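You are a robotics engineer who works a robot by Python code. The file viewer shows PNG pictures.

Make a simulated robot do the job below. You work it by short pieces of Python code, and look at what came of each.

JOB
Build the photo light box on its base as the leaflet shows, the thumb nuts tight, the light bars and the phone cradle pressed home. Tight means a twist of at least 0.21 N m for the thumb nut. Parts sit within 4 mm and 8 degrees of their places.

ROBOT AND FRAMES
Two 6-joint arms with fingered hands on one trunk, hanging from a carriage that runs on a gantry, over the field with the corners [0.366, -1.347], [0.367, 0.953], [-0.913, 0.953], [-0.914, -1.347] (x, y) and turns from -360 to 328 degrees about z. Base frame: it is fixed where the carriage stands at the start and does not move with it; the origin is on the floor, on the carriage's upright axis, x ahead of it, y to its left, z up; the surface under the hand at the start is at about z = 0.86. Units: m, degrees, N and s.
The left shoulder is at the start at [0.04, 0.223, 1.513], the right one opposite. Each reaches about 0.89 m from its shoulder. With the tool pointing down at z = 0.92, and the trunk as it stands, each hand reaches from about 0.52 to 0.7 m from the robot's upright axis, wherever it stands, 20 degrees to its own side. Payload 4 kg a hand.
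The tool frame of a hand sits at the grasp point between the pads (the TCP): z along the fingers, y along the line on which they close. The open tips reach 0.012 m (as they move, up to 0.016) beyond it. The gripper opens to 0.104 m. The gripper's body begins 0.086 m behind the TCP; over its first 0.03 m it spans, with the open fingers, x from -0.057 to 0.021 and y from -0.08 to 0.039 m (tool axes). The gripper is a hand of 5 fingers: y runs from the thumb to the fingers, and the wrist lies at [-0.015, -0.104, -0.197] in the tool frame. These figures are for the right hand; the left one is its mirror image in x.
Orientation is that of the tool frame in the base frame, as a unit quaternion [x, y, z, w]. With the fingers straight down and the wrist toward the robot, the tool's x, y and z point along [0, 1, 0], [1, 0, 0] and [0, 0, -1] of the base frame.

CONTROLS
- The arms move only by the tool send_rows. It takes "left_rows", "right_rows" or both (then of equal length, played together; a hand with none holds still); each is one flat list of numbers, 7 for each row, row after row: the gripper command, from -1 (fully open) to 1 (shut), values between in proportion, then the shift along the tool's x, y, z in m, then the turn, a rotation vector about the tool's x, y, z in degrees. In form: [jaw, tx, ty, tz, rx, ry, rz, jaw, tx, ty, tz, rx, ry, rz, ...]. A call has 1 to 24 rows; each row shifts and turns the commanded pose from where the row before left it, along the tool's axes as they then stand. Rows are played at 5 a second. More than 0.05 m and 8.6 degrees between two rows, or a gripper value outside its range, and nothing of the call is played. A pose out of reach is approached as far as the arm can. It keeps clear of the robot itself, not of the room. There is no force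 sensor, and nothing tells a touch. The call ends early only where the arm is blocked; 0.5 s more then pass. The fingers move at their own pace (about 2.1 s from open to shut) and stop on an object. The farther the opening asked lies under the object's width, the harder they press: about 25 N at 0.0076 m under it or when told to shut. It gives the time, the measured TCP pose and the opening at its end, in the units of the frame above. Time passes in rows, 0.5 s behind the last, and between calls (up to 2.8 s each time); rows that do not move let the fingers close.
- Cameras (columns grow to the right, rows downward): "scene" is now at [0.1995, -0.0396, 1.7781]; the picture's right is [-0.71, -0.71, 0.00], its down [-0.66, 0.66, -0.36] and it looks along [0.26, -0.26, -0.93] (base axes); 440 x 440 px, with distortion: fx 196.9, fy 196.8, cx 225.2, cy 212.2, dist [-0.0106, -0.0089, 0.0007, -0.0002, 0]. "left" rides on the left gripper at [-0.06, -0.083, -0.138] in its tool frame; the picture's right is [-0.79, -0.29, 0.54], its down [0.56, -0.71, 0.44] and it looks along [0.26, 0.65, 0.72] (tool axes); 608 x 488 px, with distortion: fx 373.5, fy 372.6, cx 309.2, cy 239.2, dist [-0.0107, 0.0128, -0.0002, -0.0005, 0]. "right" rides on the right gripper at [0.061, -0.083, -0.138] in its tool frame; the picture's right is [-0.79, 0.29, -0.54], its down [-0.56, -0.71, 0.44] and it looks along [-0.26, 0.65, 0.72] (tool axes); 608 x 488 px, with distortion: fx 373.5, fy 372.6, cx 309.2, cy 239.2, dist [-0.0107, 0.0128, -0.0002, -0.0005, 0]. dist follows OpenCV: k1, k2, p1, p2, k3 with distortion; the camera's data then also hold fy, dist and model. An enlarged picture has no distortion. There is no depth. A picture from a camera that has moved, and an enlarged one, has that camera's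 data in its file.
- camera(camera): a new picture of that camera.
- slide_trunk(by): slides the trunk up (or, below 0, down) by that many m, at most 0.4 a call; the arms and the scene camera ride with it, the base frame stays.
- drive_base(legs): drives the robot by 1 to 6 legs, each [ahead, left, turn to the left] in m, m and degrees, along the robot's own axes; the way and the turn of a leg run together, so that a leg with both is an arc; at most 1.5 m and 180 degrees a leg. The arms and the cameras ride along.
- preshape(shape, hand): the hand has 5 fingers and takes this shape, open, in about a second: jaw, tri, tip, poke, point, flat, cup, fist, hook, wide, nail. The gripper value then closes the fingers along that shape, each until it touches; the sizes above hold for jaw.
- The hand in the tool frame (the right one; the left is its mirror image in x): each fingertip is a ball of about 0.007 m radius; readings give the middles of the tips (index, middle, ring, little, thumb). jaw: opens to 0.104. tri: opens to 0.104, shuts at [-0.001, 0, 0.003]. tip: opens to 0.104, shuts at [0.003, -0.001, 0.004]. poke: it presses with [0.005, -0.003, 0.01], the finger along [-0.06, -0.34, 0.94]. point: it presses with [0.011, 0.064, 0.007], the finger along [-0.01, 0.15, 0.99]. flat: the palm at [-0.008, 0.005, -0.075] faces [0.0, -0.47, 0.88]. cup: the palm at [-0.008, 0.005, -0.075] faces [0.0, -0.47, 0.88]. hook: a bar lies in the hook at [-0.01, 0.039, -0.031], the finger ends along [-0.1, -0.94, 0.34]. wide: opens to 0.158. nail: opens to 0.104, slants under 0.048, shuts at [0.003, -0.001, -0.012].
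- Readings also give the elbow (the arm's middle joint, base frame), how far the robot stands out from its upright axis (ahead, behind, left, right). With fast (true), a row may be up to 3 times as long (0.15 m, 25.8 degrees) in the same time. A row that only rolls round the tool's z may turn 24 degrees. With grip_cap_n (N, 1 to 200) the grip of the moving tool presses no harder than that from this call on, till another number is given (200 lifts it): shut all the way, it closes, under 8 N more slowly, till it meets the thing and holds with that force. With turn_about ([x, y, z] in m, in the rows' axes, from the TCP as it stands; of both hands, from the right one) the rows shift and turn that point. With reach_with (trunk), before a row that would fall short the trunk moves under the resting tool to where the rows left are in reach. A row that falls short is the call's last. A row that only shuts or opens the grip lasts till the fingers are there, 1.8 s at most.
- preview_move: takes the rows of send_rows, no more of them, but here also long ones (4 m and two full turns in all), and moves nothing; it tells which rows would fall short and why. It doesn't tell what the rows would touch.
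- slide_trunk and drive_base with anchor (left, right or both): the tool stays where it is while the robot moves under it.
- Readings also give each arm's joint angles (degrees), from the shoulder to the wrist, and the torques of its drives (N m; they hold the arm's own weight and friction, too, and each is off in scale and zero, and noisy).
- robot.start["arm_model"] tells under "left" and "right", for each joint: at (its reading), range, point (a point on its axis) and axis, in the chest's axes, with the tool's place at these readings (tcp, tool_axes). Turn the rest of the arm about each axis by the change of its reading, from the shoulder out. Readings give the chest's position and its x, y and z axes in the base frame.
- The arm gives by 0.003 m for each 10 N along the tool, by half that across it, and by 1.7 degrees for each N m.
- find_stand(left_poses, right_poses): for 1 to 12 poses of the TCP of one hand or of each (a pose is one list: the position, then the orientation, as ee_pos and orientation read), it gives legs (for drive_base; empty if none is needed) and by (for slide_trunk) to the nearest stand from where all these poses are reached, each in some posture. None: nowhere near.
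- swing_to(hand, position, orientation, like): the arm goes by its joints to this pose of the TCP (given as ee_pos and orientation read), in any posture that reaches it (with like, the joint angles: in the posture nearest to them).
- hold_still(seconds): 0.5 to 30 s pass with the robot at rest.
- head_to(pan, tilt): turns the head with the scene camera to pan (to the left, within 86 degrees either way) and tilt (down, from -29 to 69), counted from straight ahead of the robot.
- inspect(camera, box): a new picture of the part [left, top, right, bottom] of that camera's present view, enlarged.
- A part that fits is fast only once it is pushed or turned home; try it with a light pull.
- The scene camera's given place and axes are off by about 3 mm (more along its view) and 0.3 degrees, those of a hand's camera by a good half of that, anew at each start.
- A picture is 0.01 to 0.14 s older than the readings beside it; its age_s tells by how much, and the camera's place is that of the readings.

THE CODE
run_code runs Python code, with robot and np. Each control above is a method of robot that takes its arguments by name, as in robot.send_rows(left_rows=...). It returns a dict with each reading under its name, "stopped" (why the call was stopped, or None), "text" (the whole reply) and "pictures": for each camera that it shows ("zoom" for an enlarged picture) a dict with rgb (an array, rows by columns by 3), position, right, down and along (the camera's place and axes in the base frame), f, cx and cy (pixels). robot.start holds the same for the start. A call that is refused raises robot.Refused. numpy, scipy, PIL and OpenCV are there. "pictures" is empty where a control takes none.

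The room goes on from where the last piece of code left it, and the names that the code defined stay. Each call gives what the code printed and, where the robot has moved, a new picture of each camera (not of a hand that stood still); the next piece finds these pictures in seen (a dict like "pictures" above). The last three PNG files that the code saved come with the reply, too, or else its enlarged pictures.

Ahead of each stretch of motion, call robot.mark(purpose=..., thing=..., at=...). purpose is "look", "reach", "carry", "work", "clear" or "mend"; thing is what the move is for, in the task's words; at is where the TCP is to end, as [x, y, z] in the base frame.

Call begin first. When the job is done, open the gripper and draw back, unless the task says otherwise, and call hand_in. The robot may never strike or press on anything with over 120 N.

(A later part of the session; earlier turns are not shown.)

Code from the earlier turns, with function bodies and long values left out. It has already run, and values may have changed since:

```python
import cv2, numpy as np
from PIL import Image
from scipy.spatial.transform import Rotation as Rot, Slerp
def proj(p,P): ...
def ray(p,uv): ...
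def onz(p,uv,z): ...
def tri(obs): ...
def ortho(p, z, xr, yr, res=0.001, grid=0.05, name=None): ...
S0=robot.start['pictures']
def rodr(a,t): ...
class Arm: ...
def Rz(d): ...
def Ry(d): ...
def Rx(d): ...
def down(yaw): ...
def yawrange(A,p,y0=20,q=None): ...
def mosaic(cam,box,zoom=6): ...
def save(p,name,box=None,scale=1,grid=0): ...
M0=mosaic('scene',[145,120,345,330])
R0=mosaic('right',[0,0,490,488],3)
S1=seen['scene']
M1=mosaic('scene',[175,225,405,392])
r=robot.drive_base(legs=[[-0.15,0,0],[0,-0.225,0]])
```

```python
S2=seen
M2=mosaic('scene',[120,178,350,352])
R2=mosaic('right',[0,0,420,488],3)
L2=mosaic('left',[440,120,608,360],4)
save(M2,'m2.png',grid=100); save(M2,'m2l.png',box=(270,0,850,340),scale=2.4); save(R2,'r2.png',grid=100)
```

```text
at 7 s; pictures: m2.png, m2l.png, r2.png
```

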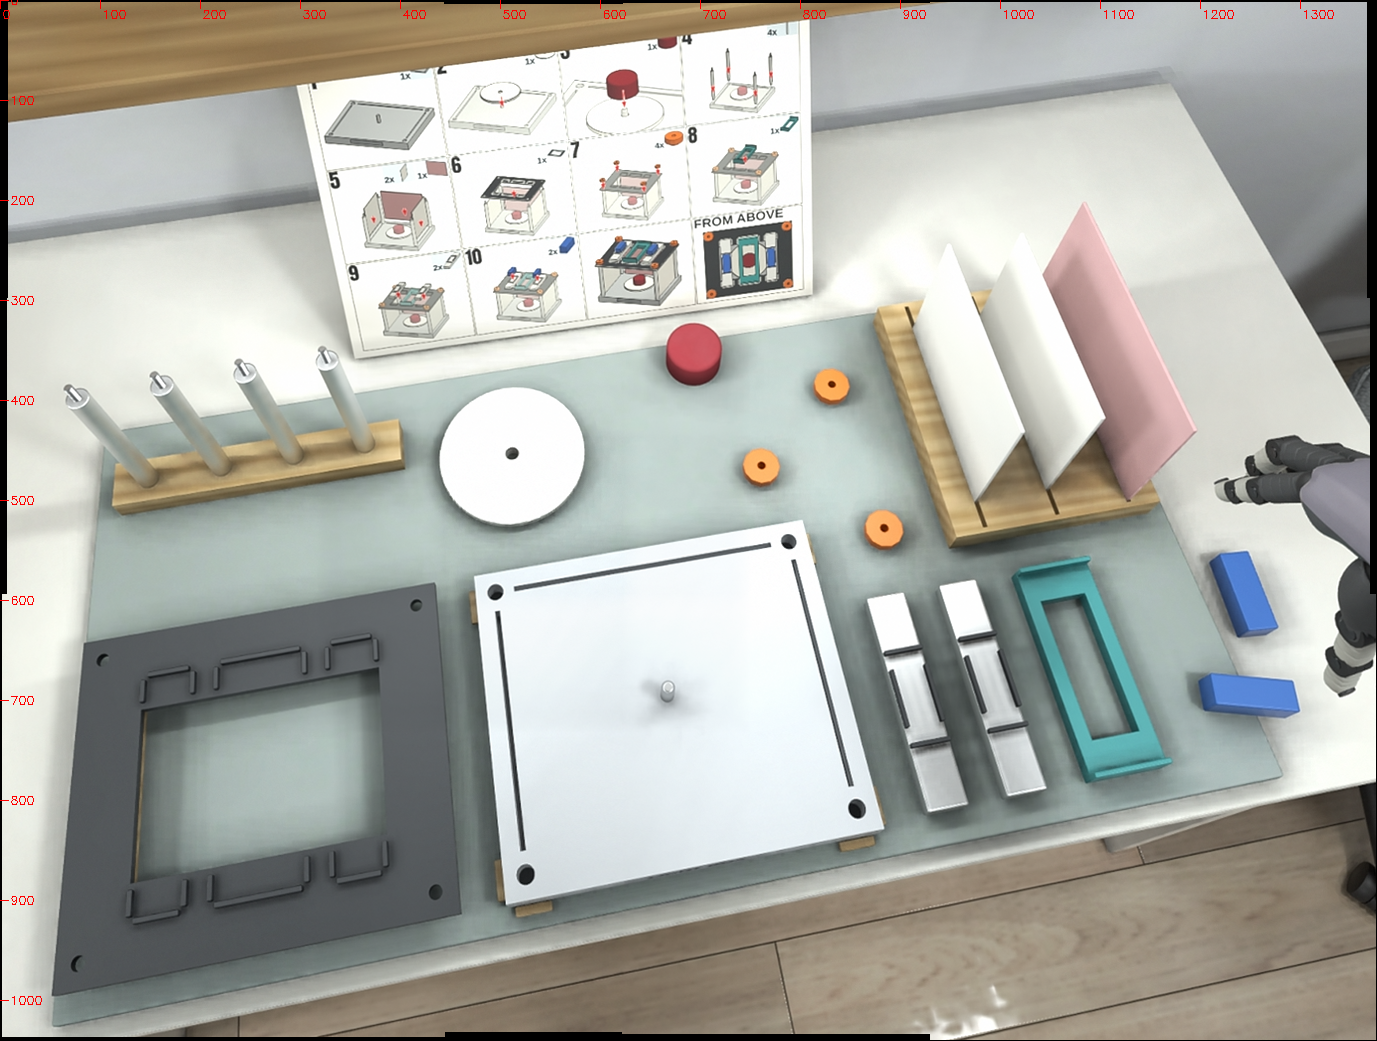

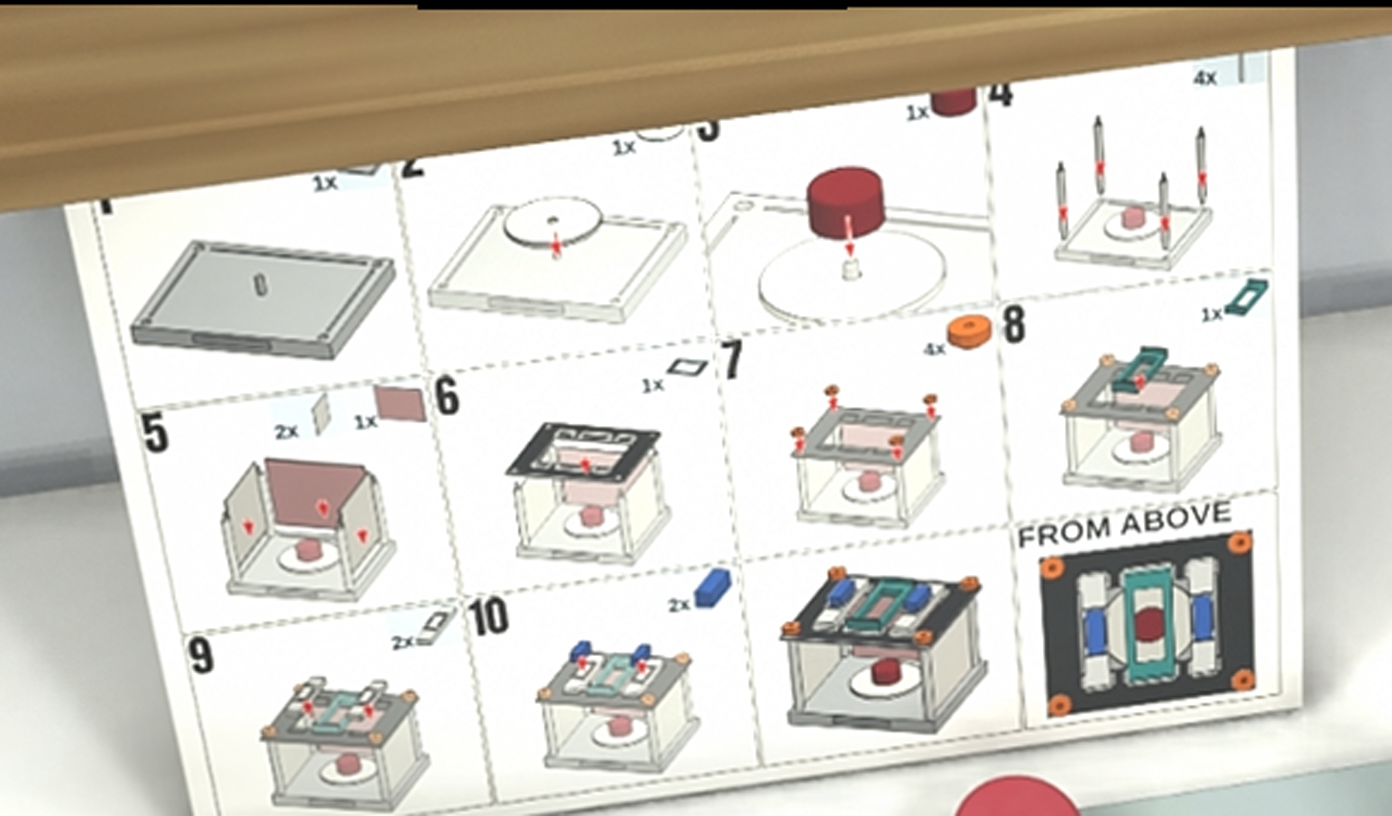

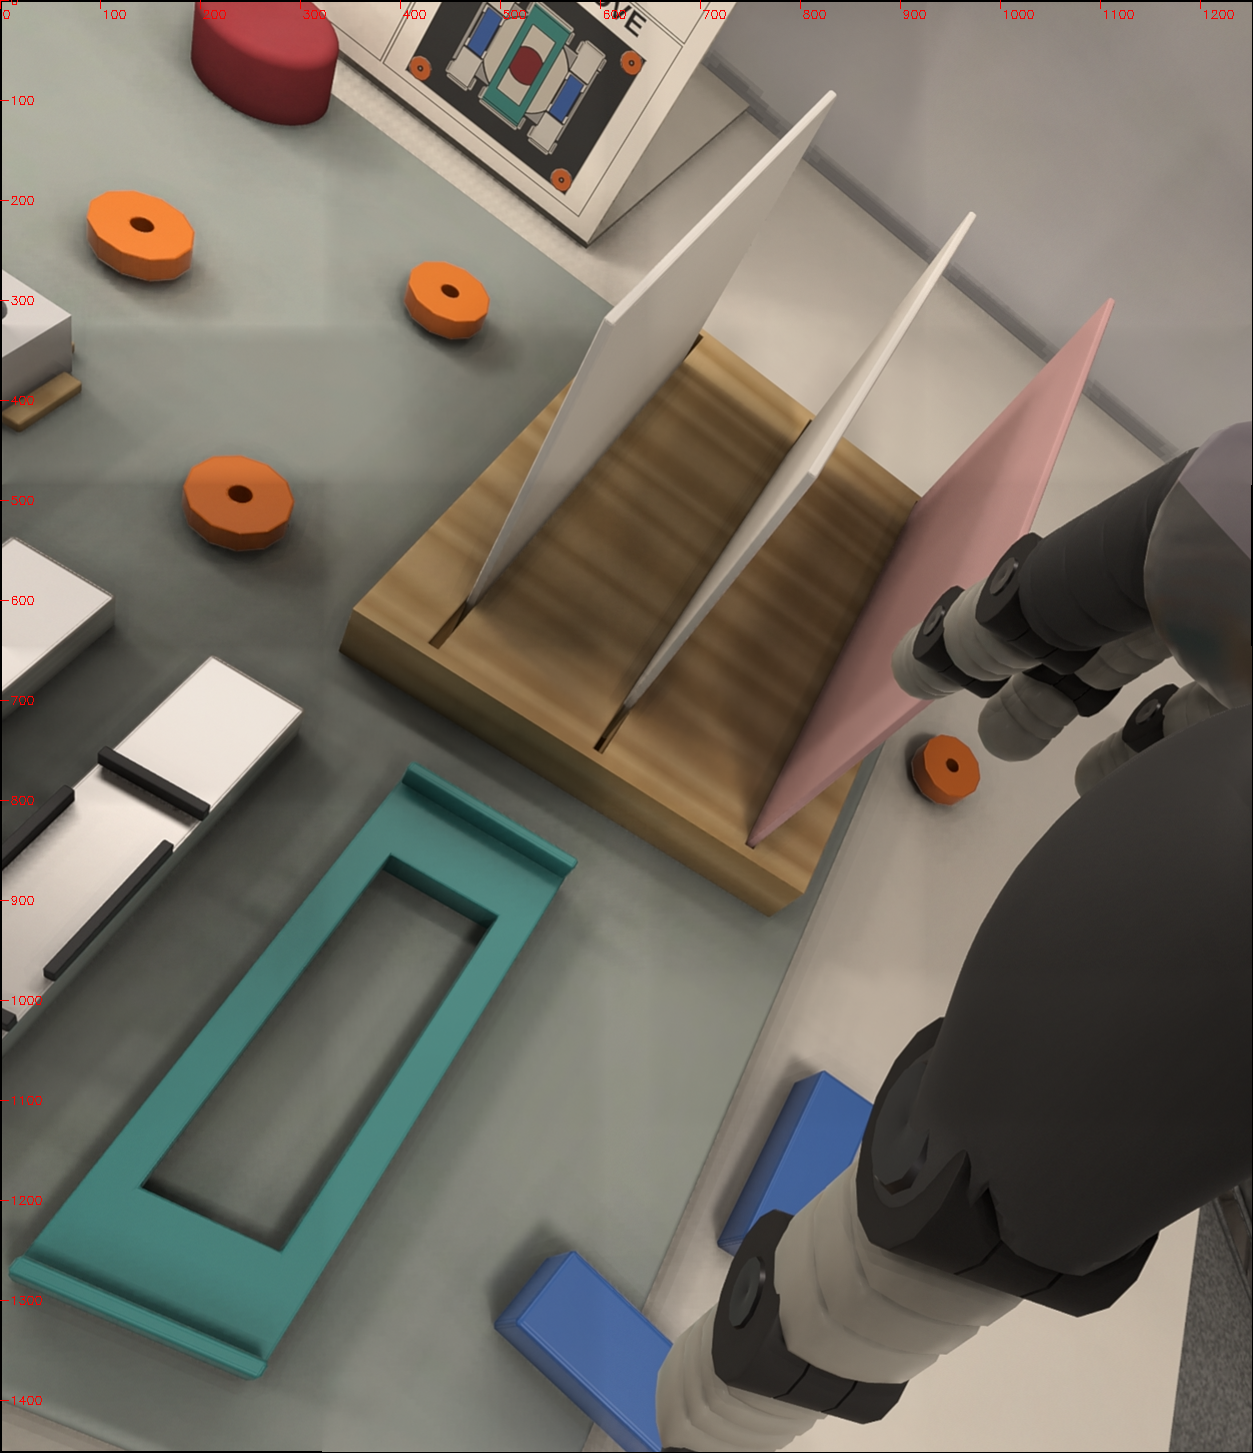

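```python
save(M1,'m1.png',grid=100); save(L2,'l2.png',grid=100); save(M2,'m2b.png',box=(40,320,620,720),scale=2.4,grid=50)
```

```text
at 7 s; pictures: m1.png, l2.png, m2b.png
```

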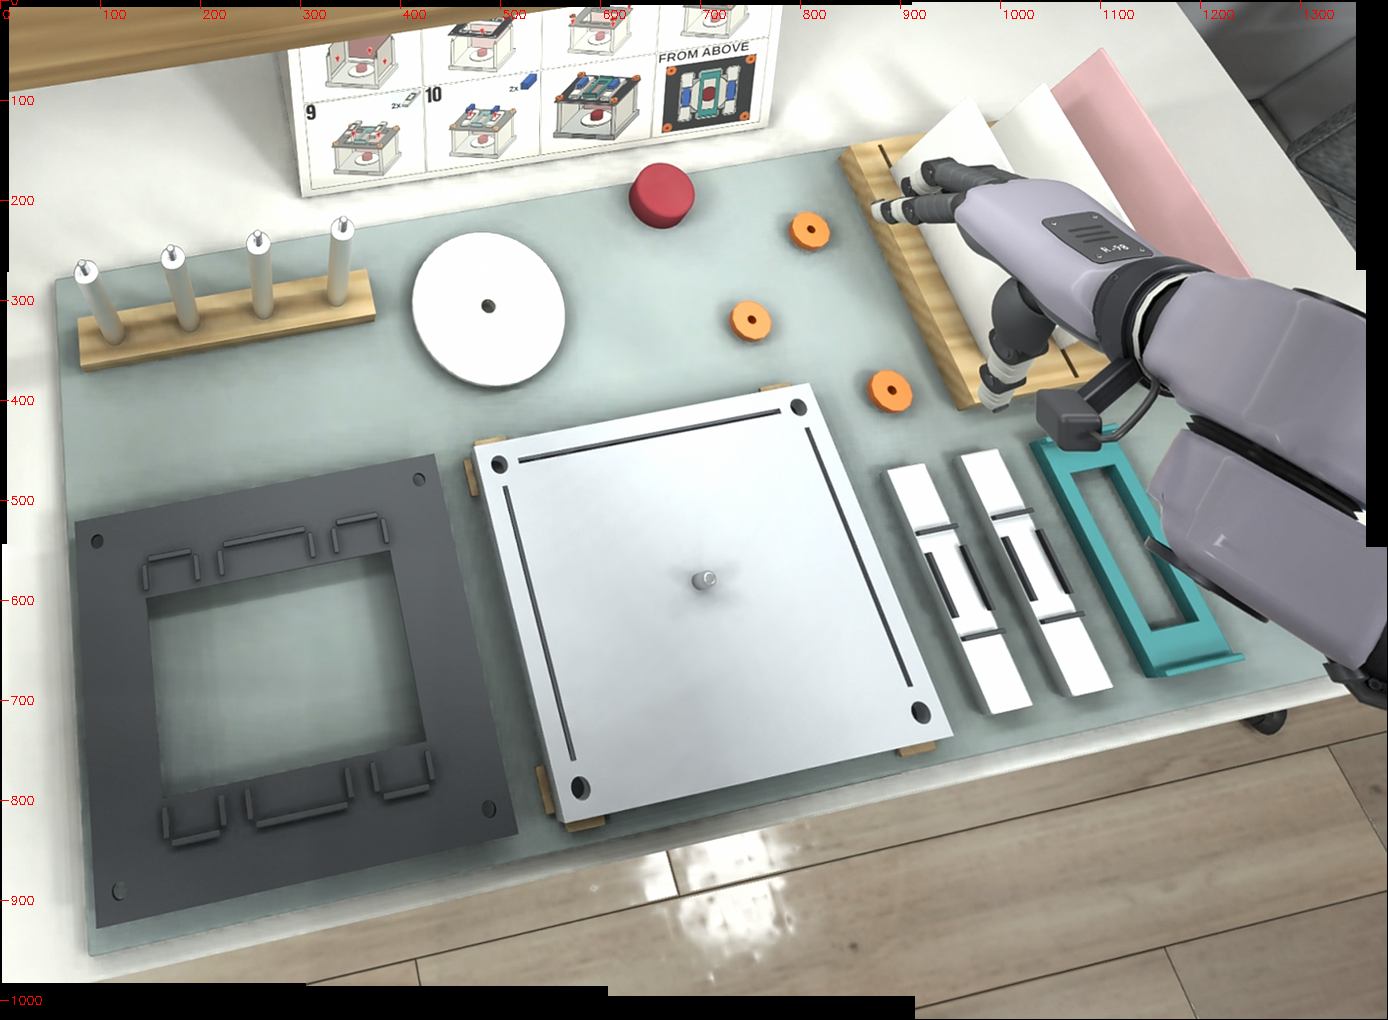

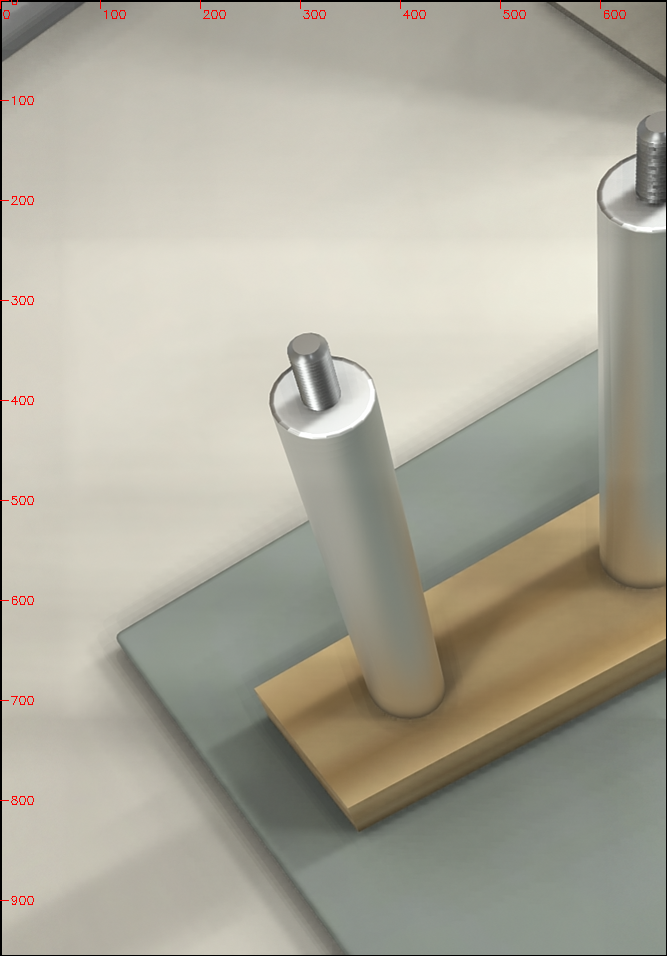

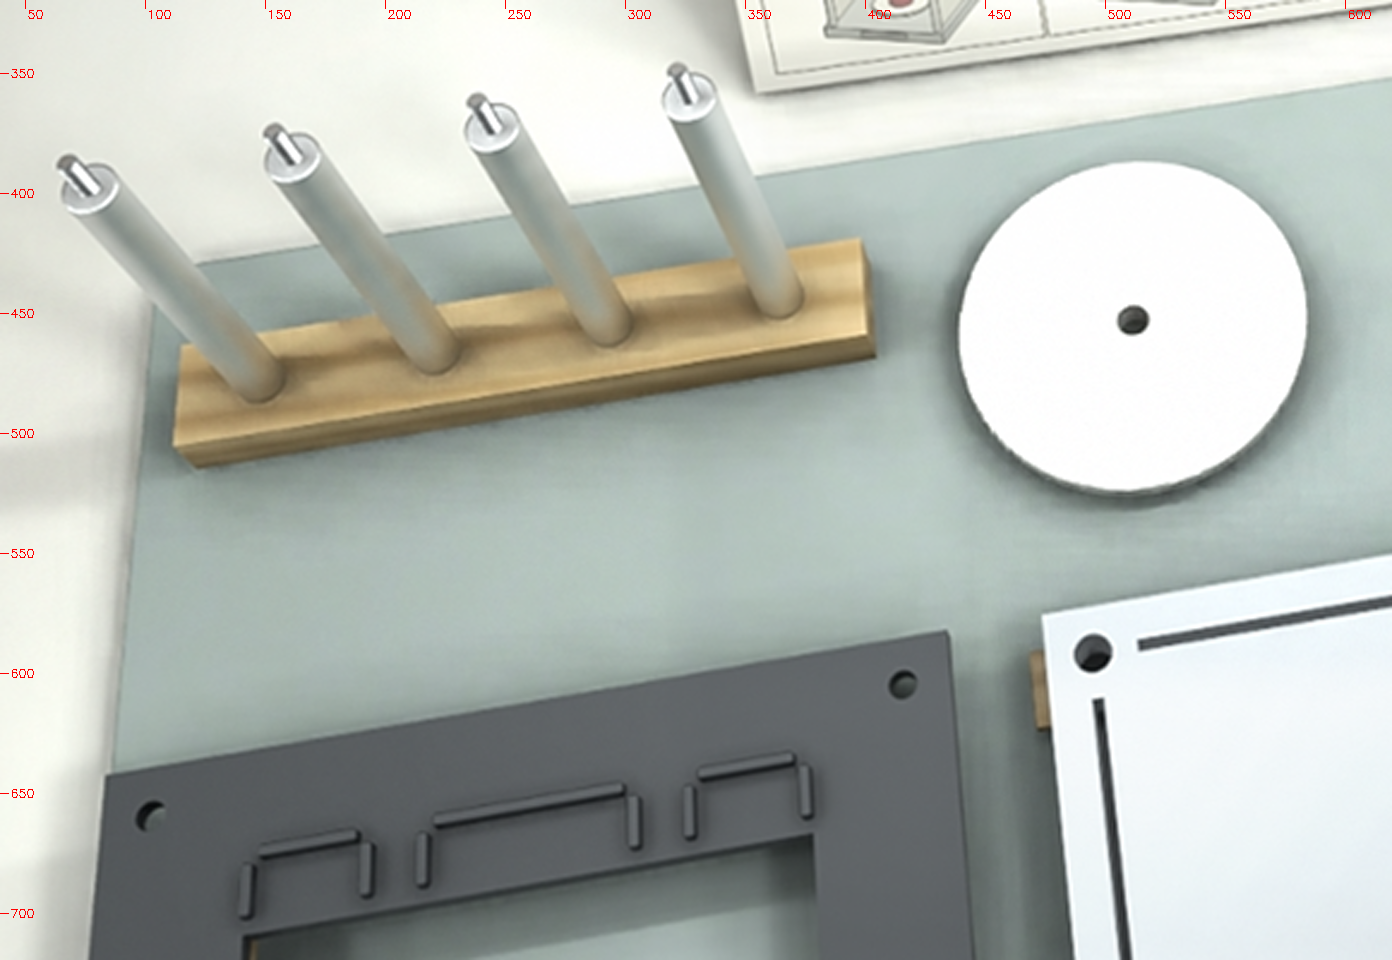

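```python
from scipy.optimize import least_squares
from scipy.sparse import lil_matrix
PICS={'M0':('scene',M0),'M1':('scene',M1),'M2':('scene',M2),'R0':('right',R0),'R2':('right',R2),'L2':('left',L2)}
OBS={
'M0':dict(hFR=(700,503),hFL=(503,694),hNL=(687,874),hNR=(882,661),cFR=(698,481),cFL=(476,696),cNL=(689,902),cNR=(908,660),nut1=(633,459),nut2=(641,358),nut3=(758,447),tt=(425,579),
 lFL=(216,974),lFR=(448,747),lNR=(633,935),lNL=(400,1190),kFL=(188,974),kFR=(449,721),kNR=(661,936),kNL=(399,1225),mFL=(35,803),mNL=(408,1245),pkF=(782,73),w2F=(755,128),w1F=(702,173),
 p1=(45,771),p2=(119,706),p3=(189,644),p4=(259,585),leafL=(212,590),leafR=(565,297),pin=(701,669),rkNL=(109,854),rkFL=(78,821),b1FR=(806,488),b2FR=(849,445),b1NR=(947,606),b2NR=(990,559)),
'M1':dict(hFR=(798,407),hFL=(499,464),hNL=(580,787),hNR=(921,712),cFR=(809,383),cFL=(473,446),cNL=(563,823),cNR=(953,735),nut1=(752,320),nut2=(811,229),nut3=(892,390),tt=(488,306),
 lFL=(97,541),lFR=(419,479),lNR=(489,808),lNL=(118,890),kFL=(75,521),kFR=(434,454),kNR=(518,833),kNL=(96,928),mFL=(56,280),mNL=(90,955),pkF=(1101,47),w2F=(1045,84),w1F=(968,98),
 p1=(81,263),p2=(170,248),p3=(257,234),p4=(343,219),leafL=(302,196),leafR=(769,126),pin=(709,578),rkNL=(82,365),rkFL=(79,318),b1FR=(923,463),b2FR=(997,449),b1NR=(1031,704),b2NR=(1112,686),twFL=(1071,472),twFR=(1114,465),twNL=(1151,631),twNR=(1198,621)),
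'M2':dict(hFR=(788,541),hFL=(495,592),hNL=(526,874),hNR=(857,808),cFR=(802,520),cFL=(474,576),cNL=(506,904),cNR=(883,828),nut1=(761,465),nut2=(831,384),nut3=(884,528),tt=(511.5,453),
 lFL=(102,660),lFR=(416,605),lNR=(435,891),lNL=(76,963),kFL=(83,642),kFR=(434.5,582.5),kNR=(461,913),kNL=(52,995),mNL=(53,1025),pkF=(1084,202),w2F=(1021,232),w1F=(948,244),pkN=(1194,432),w2N=(1104,419),w1N=(1023,433),
 p1=(68,388),p2=(153.5,375),p3=(238,362),p4=(322,349),leafL=(354,357),leafR=(812,295),pin=(668,686),rkNL=(112,505),rkFL=(115,463),b1FR=(903,593),b2FR=(975,580),b1NR=(967,803),b2NR=(1046,788),twFL=(1042,602),twFR=(1084,594),twNL=(1093,740),twNR=(1138,731)),
'R0':dict(hFR=(430,1266),cFR=(514,1234),nut1=(543,1024),nut2=(824,977),leafR=(908,801)),
'R2':dict(cFR=(71,317),nut1=(141,224),nut2=(450,291),nut3=(240,494),leafR=(587,244),w1F=(833,93),w2F=(972,214),pkF=(1111,299),w1N=(609,322),w2N=(812,474),b1FR=(114,599),b2FR=(303,711),twFL=(390,855),twFR=(498,916),twNL=(141,1187),twNR=(282,1251)),
'L2':dict(p1=(307,346),mFL=(118,636),rkFL=(255,690),rkNL=(348,808)),
}
def sheet(pic,pts,name,h=14,s=5,cols=10):
    im=pic['rgb']; P=cv2.copyMakeBorder(im,h+2,h+2,h+2,h+2,cv2.BORDER_CONSTANT); cells=[]
    for k,(u,v) in pts.items():
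        c=cv2.getRectSubPix(P,(2*h+1,2*h+1),(float(u+h+2),float(v+h+2)))
        c=cv2.resize(c,None,fx=s,fy=s,interpolation=cv2.INTER_CUBIC); m=c.shape[0]//2
        cv2.drawMarker(c,(m,m),(255,0,0),cv2.MARKER_CROSS,12,1); cv2.putText(c,k,(2,12),0,0.45,(255,0,255),1); c[-1]=0;c[:,-1]=0
        cells.append(c)
    while len(cells)%cols: cells.append(np.zeros_like(cells[0]))
    Image.fromarray(np.vstack([np.hstack(cells[i:i+cols]) for i in range(0,len(cells),cols)])).save(name)
for k in('M0','M1','M2'): sheet(PICS[k][1],OBS[k],'s_%s.png'%k)
```

```text
at 7 s; pictures: s_M0.png, s_M1.png, s_M2.png
```

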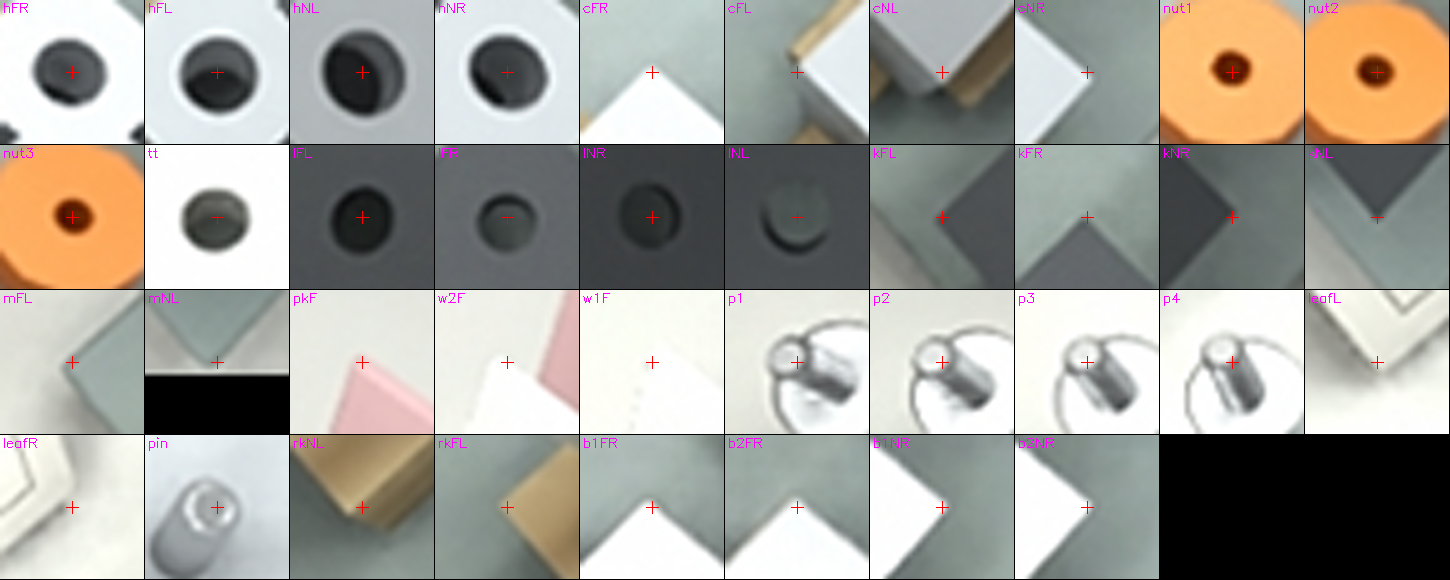

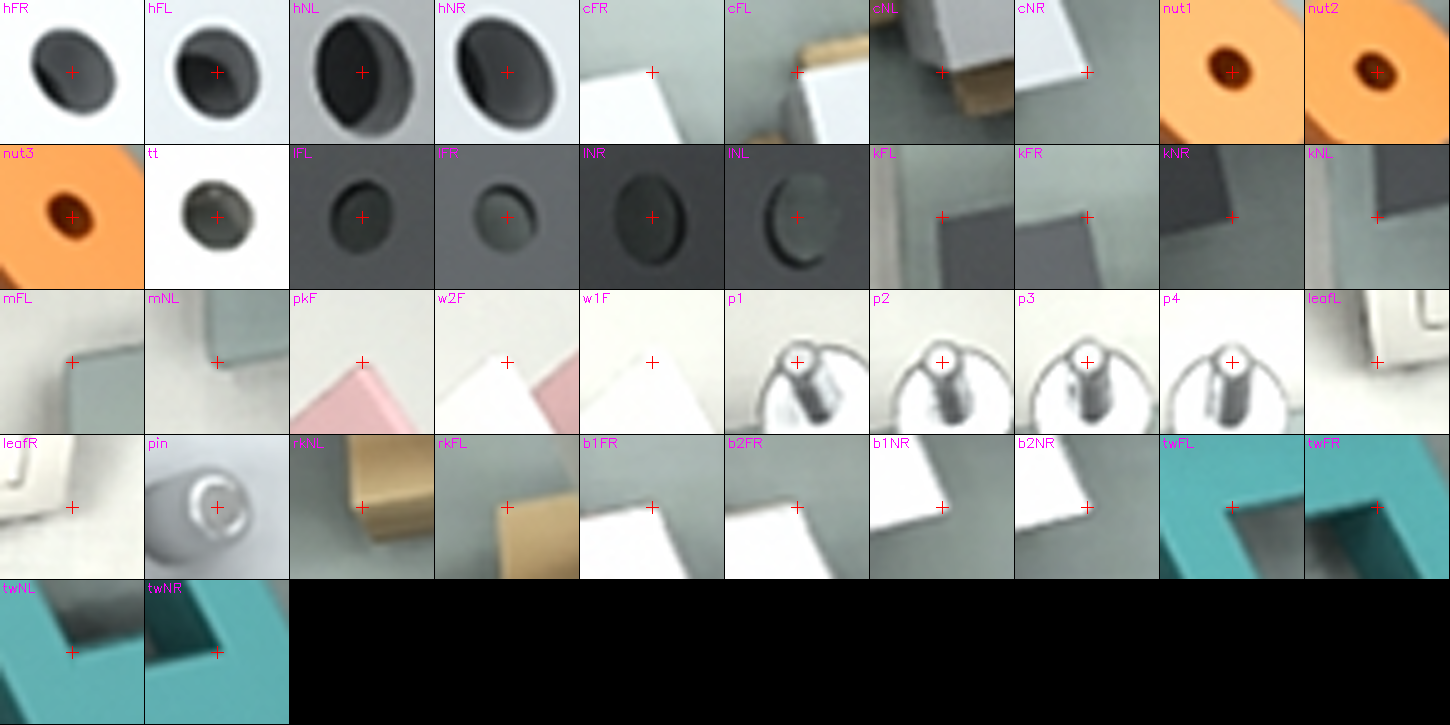

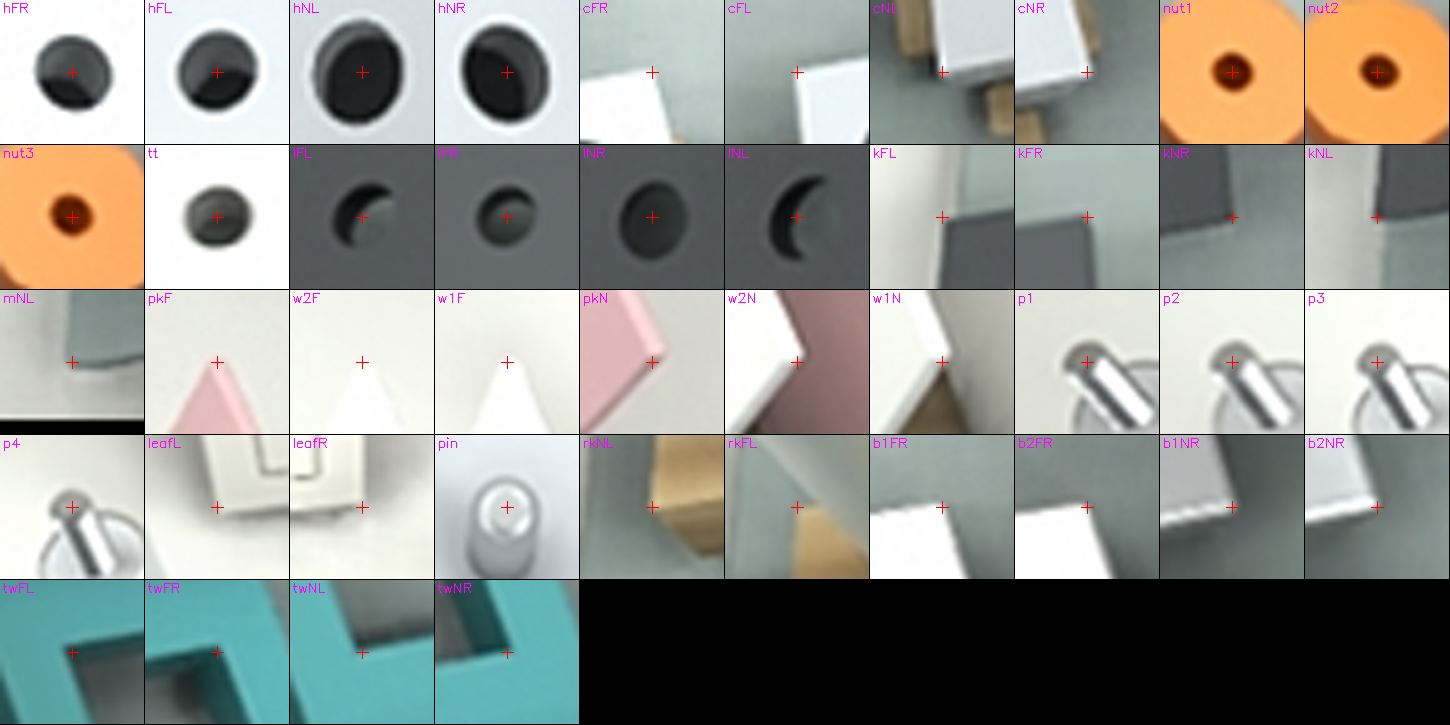

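```python
def nudge(k,**kw):
    for n,(a,b) in kw.items(): OBS[k][n]=(OBS[k][n][0]+a/5,OBS[k][n][1]+b/5)
nudge('M0',hFR=(-2,0),hFL=(1,3),hNL=(1,1),hNR=(1,1),cFR=(0,-7),cFL=(0,-3),cNL=(3,7),cNR=(8,3),nut1=(-1,-4),nut2=(-2,0),nut3=(1,-1),tt=(-2,3),lFL=(0,3),lFR=(0,5),lNR=(-2,-2),lNL=(-1,0),kNR=(3,-3),mFL=(-6,4),mNL=(-6,6),p1=(-7,-6),p2=(-5,-5),p3=(-2,-2),p4=(-8,-7),pin=(-6,-3),rkNL=(-14,8),rkFL=(-9,0),b1FR=(0,-9),b2FR=(-2,-10),b1NR=(8,0),b2NR=(8,0),leafL=(0,10),leafR=(5,-18))
nudge('M1',hFR=(1,0),hFL=(0,1),hNL=(1,3),hNR=(-2,1),cFR=(-3,-4),cFL=(3,-5),cNL=(4,-2),nut1=(-3,-4),nut2=(-1,0),nut3=(-2,-1),tt=(0,-1),lFL=(-1,-1),lFR=(-2,1),lNR=(-2,3),lNL=(3,3),kFL=(-4,0),mFL=(-5,-7),mNL=(-8,8),p1=(2,-3),p2=(0,-3),p3=(0,-3),p4=(0,-2),pin=(2,-3),rkNL=(-8,0),rkFL=(-10,-4),b1FR=(3,-3),b2FR=(3,-4),b1NR=(8,3),b2NR=(5,3),twFL=(-7,2),twFR=(3,-6),leafL=(-5,5),leafR=(0,2))
nudge('M2',hFR=(1,1),hFL=(0,-1),hNL=(-4,1),hNR=(-1,2),cNL=(-3,0),cNR=(7,-1),nut2=(2,-1),nut3=(-1,-2),tt=(1,0),lFL=(2,-1),lNR=(1,3),lNL=(3,2),kNR=(0,3),kNL=(-2,5),mNL=(-5,8),p1=(-5,-3),p2=(-3,-4),p3=(0,-1),p4=(-1,-1),pin=(-1,0),b1FR=(4,-4),b2FR=(3,-3),twFL=(-7,-5),twFR=(4,-4),twNL=(-5,-3),twNR=(5,0),leafL=(0,10),pkN=(8,-5),w2N=(3,-3),w1N=(3,-3))
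LEVEL=[['hFR','hFL','hNL','hNR','cFR','cFL','cNL','cNR'],['lFL','lFR','lNR','lNL','kFL','kFR','kNR','kNL'],['nut1','nut2','nut3'],['p1','p2','p3','p4'],['mFL','mNL'],['b1FR','b2FR','b1NR','b2NR'],['twFL','twFR','twNL','twNR'],['rkNL','rkFL']]
WEAK={'leafL':2.5,'leafR':2.5,'pkF':2.5,'w1F':2.5,'w2F':2.5,'pkN':2.5,'w1N':2.5,'w2N':2.5,'mFL':1.5,'mNL':1.5}
CAL={c:np.zeros(6) for c in('scene','left','right')}
def corr(p,e):
    B=np.array([p['right'],p['down'],p['along']]).T
    U,_,Vt=np.linalg.svd(B); B=U@Vt
    B2=B@Rot.from_rotvec(e[3:]).as_matrix()
    q=dict(p); q.update(position=p['position']+B@e[:3],right=B2[:,0],down=B2[:,1],along=B2[:,2]); return q
FIXED={}
def ba(verbose=True,extra=None):
    names=sorted({n for o in OBS.values() for n in o}); pk=list(OBS); cams=['scene','left','right']
    X0=[]
    for n in names:
        ob=[(corr(PICS[k][1],CAL[PICS[k][0]]),OBS[k][n]) for k in pk if n in OBS[k]]
        X0.append(tri(ob)[0] if len(ob)>1 else onz(ob[0][0],ob[0][1],0.88))
    ni={n:i for i,n in enumerate(names)}
    x0=np.r_[np.concatenate([CAL[c] for c in cams]),np.zeros(6*len(pk)),np.ravel(X0)]
    def res(x,det=False):
        C=x[:18].reshape(3,6); E=x[18:18+6*len(pk)].reshape(-1,6); X=x[18+6*len(pk):].reshape(-1,3); r=[];D={}
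        for i,k in enumerate(pk):
            c,p=PICS[k]; q=corr(p,C[cams.index(c)]+E[i]); ns=list(OBS[k])
            e=proj(q,X[[ni[n] for n in ns]])-np.array([OBS[k][n] for n in ns]); D[k]=(q,dict(zip(ns,e)))
            sg=np.array([WEAK.get(n,1)*(0.6 if c=='scene' else 1.5) for n in ns])
            r.append((e/sg[:,None]).ravel())
            r.append(E[i]/np.array([.0008]*3+[np.radians(.1)]*3))
        r.append(C[0]/np.array([.0025,.0025,.004]+[np.radians(.25)]*3)); r.append((C[1:]/np.array([.0015,.0015,.0022]+[np.radians(.15)]*3)).ravel())
        for g in LEVEL:
            zz=X[[ni[n] for n in g if n in ni],2]; r.append((zz-zz.mean())/0.0002)
        r.append(((X-np.array(X0))/1.0).ravel())
        if extra: r.append(np.array(extra({n:X[i] for n,i in ni.items()})))
        return (C,E,X,D) if det else np.concatenate(r)
    s=least_squares(res,x0,x_scale=0.001,loss='soft_l1',f_scale=2,max_nfev=30)
    C,E,X,D=res(s.x,True)
    cov=np.linalg.inv(s.jac.T@s.jac); sd=np.sqrt(np.diag(cov))
    for i,c in enumerate(cams):
        CAL[c]=C[i].copy()
        if verbose: print(c,'t mm',C[i,:3]*1000,'r deg',np.degrees(C[i,3:]),'sd',sd[6*i:6*i+3]*1000,np.degrees(sd[6*i+3:6*i+6]))
    global PT,CP,SD
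    PT={n:X[i] for n,i in ni.items()}; CP={k:D[k][0] for k in pk}; SD={n:sd[18+6*len(pk)+3*i:][:3] for n,i in ni.items()}
    if verbose:
        for i,k in enumerate(pk): print(k,'E',(E[i,:3]*1000).round(1),np.degrees(E[i,3:]).round(2),'rms %.2f'%np.sqrt(np.mean(np.square(list(D[k][1].values())))),{n:e.round(1).tolist() for n,e in D[k][1].items() if np.abs(e).max()>2.5})
ba()
for n in PT: print(n,PT[n],(SD[n]*1000).round(1))
```

```text
scene t mm [-0.1982  3.2288  0.0831] r deg [-0.1788 -0.0386 -0.2095] sd [1.5095 1.4558 2.0347] [0.1078 0.1046 0.1212]
left t mm [-0.885   0.2836  1.6202] r deg [ 0.0342 -0.0903 -0.0011] sd [1.3102 1.2431 1.9199] [0.133  0.1351 0.1419]
right t mm [ 1.6668 -0.6424  0.1743] r deg [-0.0572  0.0916  0.1109] sd [1.4785 1.3318 1.7331] [0.1328 0.133  0.126 ]
M0 E [ 0.2 -0.3  0. ] [ 0.04  0.01 -0.  ] rms 0.39 {}
M1 E [ 0.2  0.4 -0. ] [-0.03  0.01 -0.03] rms 0.36 {}
M2 E [-0.5  0.2 -0. ] [-0.03 -0.03 -0.  ] rms 0.39 {}
R0 E [-0.1 -0.1  0.2] [ 0.01 -0.01  0.01] rms 0.76 {}
R2 E [ 0.5 -0.1 -0.2] [-0.03  0.05  0.04] rms 0.84 {'w1F': [-3.0, 0.6]}
L2 E [-0.2  0.1  0.2] [ 0.02 -0.04 -0.  ] rms 0.35 {}
b1FR [ 0.2862 -0.5158  0.8899] [1.6 1.6 2.2]
b1NR [ 0.1383 -0.5153  0.89  ] [1.6 1.7 2.2]
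b2FR [ 0.286  -0.5734  0.8899] [1.6 1.7 2.2]
b2NR [ 0.1381 -0.573   0.89  ] [1.6 1.8 2.2]
cFL [ 0.3524 -0.1926  0.9   ] [1.5 1.3 2.1]
cFR [ 0.3517 -0.4516  0.8999] [1.6 1.5 2.1]
cNL [ 0.1335 -0.1923  0.9   ] [1.4 1.4 2.1]
cNR [ 0.1331 -0.4515  0.9   ] [1.5 1.6 2.1]
hFL [ 0.3374 -0.2074  0.9   ] [1.4 1.3 2.1]
hFR [ 0.337  -0.4366  0.9   ] [1.5 1.5 2.1]
hNL [ 0.1483 -0.2072  0.9   ] [1.4 1.4 2.1]
hNR [ 0.1478 -0.4365  0.9   ] [1.5 1.6 2.1]
kFL [0.3526 0.0959 0.902 ] [1.6 1.5 2.2]
kFR [ 0.3518 -0.1628  0.902 ] [1.5 1.3 2.2]
kNL [0.1337 0.0964 0.902 ] [1.5 1.6 2.2]
kNR [ 0.1333 -0.1624  0.9019] [1.4 1.4 2.2]
lFL [0.3377 0.0814 0.902 ] [1.5 1.5 2.2]
lFR [ 0.3374 -0.1478  0.902 ] [1.4 1.3 2.2]
lNL [0.1485 0.0821 0.902 ] [1.5 1.6 2.2]
lNR [ 0.1483 -0.1475  0.902 ] [1.4 1.4 2.2]
leafL [ 0.5738 -0.1042  0.8662] [3.2 1.6 6.4]
leafR [ 0.5666 -0.5227  0.8681] [2.3 2.  3. ]
mFL [0.5367 0.1052 0.8722] [2.1 1.6 3.3]
mNL [0.1188 0.1062 0.8722] [1.6 1.7 3.3]
nut1 [ 0.4057 -0.4324  0.8894] [1.6 1.5 2.2]
nut2 [ 0.4663 -0.5093  0.8894] [1.8 1.7 2.2]
nut3 [ 0.3378 -0.5161  0.8894] [1.6 1.7 2.2]
p1 [0.4779 0.0584 1.0617] [1.5 1.4 1.9]
p2 [0.4778 0.0006 1.0617] [1.5 1.3 1.9]
p3 [ 0.4775 -0.057   1.0617] [1.5 1.3 1.9]
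p4 [ 0.4775 -0.115   1.0617] [1.5 1.3 1.9]
pin [ 0.2428 -0.3218  0.9268] [1.4 1.4 2.6]
pkF [ 0.5205 -0.7102  1.0356] [2.2 2.3 2.4]
pkN [ 0.376  -0.8041  0.8774] [282.3 489.7 824.9]
rkFL [0.4954 0.0864 0.8954] [1.8 1.5 2.7]
rkNL [0.4596 0.0862 0.8954] [1.7 1.5 2.7]
tt [ 0.4517 -0.2324  0.8877] [1.7 1.4 3. ]
twFL [ 0.262  -0.6178  0.8882] [1.7 1.8 2.3]
twFR [ 0.2619 -0.6535  0.8882] [1.7 1.9 2.3]
twNL [ 0.1624 -0.6179  0.8882] [1.7 1.8 2.3]
twNR [ 0.1623 -0.6534  0.8882] [1.7 1.9 2.3]
w1F [ 0.5003 -0.5902  1.0349] [2.  1.9 2.2]
w1N [ 0.3414 -0.591   1.0358] [2.  1.8 2.4]
w2F [ 0.4995 -0.6504  1.0366] [2.  2.1 2.3]
w2N [ 0.3414 -0.6507  1.0361] [2.2 1.9 2.6]
at 7 s; pictures: none, as the robot has not moved
```

```python
ortho(CP['M2'],0.901,(0.12,0.37),(-0.47,0.11),0.0004,0.02,'o1.png')
a=ortho(CP['M2'],0.8885,(0.11,0.56),(-0.86,-0.15),0.0005,0.02,'o2.png')
ortho(CP['R2'],0.8885,(0.11,0.56),(-0.92,-0.38),0.0005,0.02,'o3.png');
```

```text
at 7 s; pictures: o1.png, o2.png, o3.png
```

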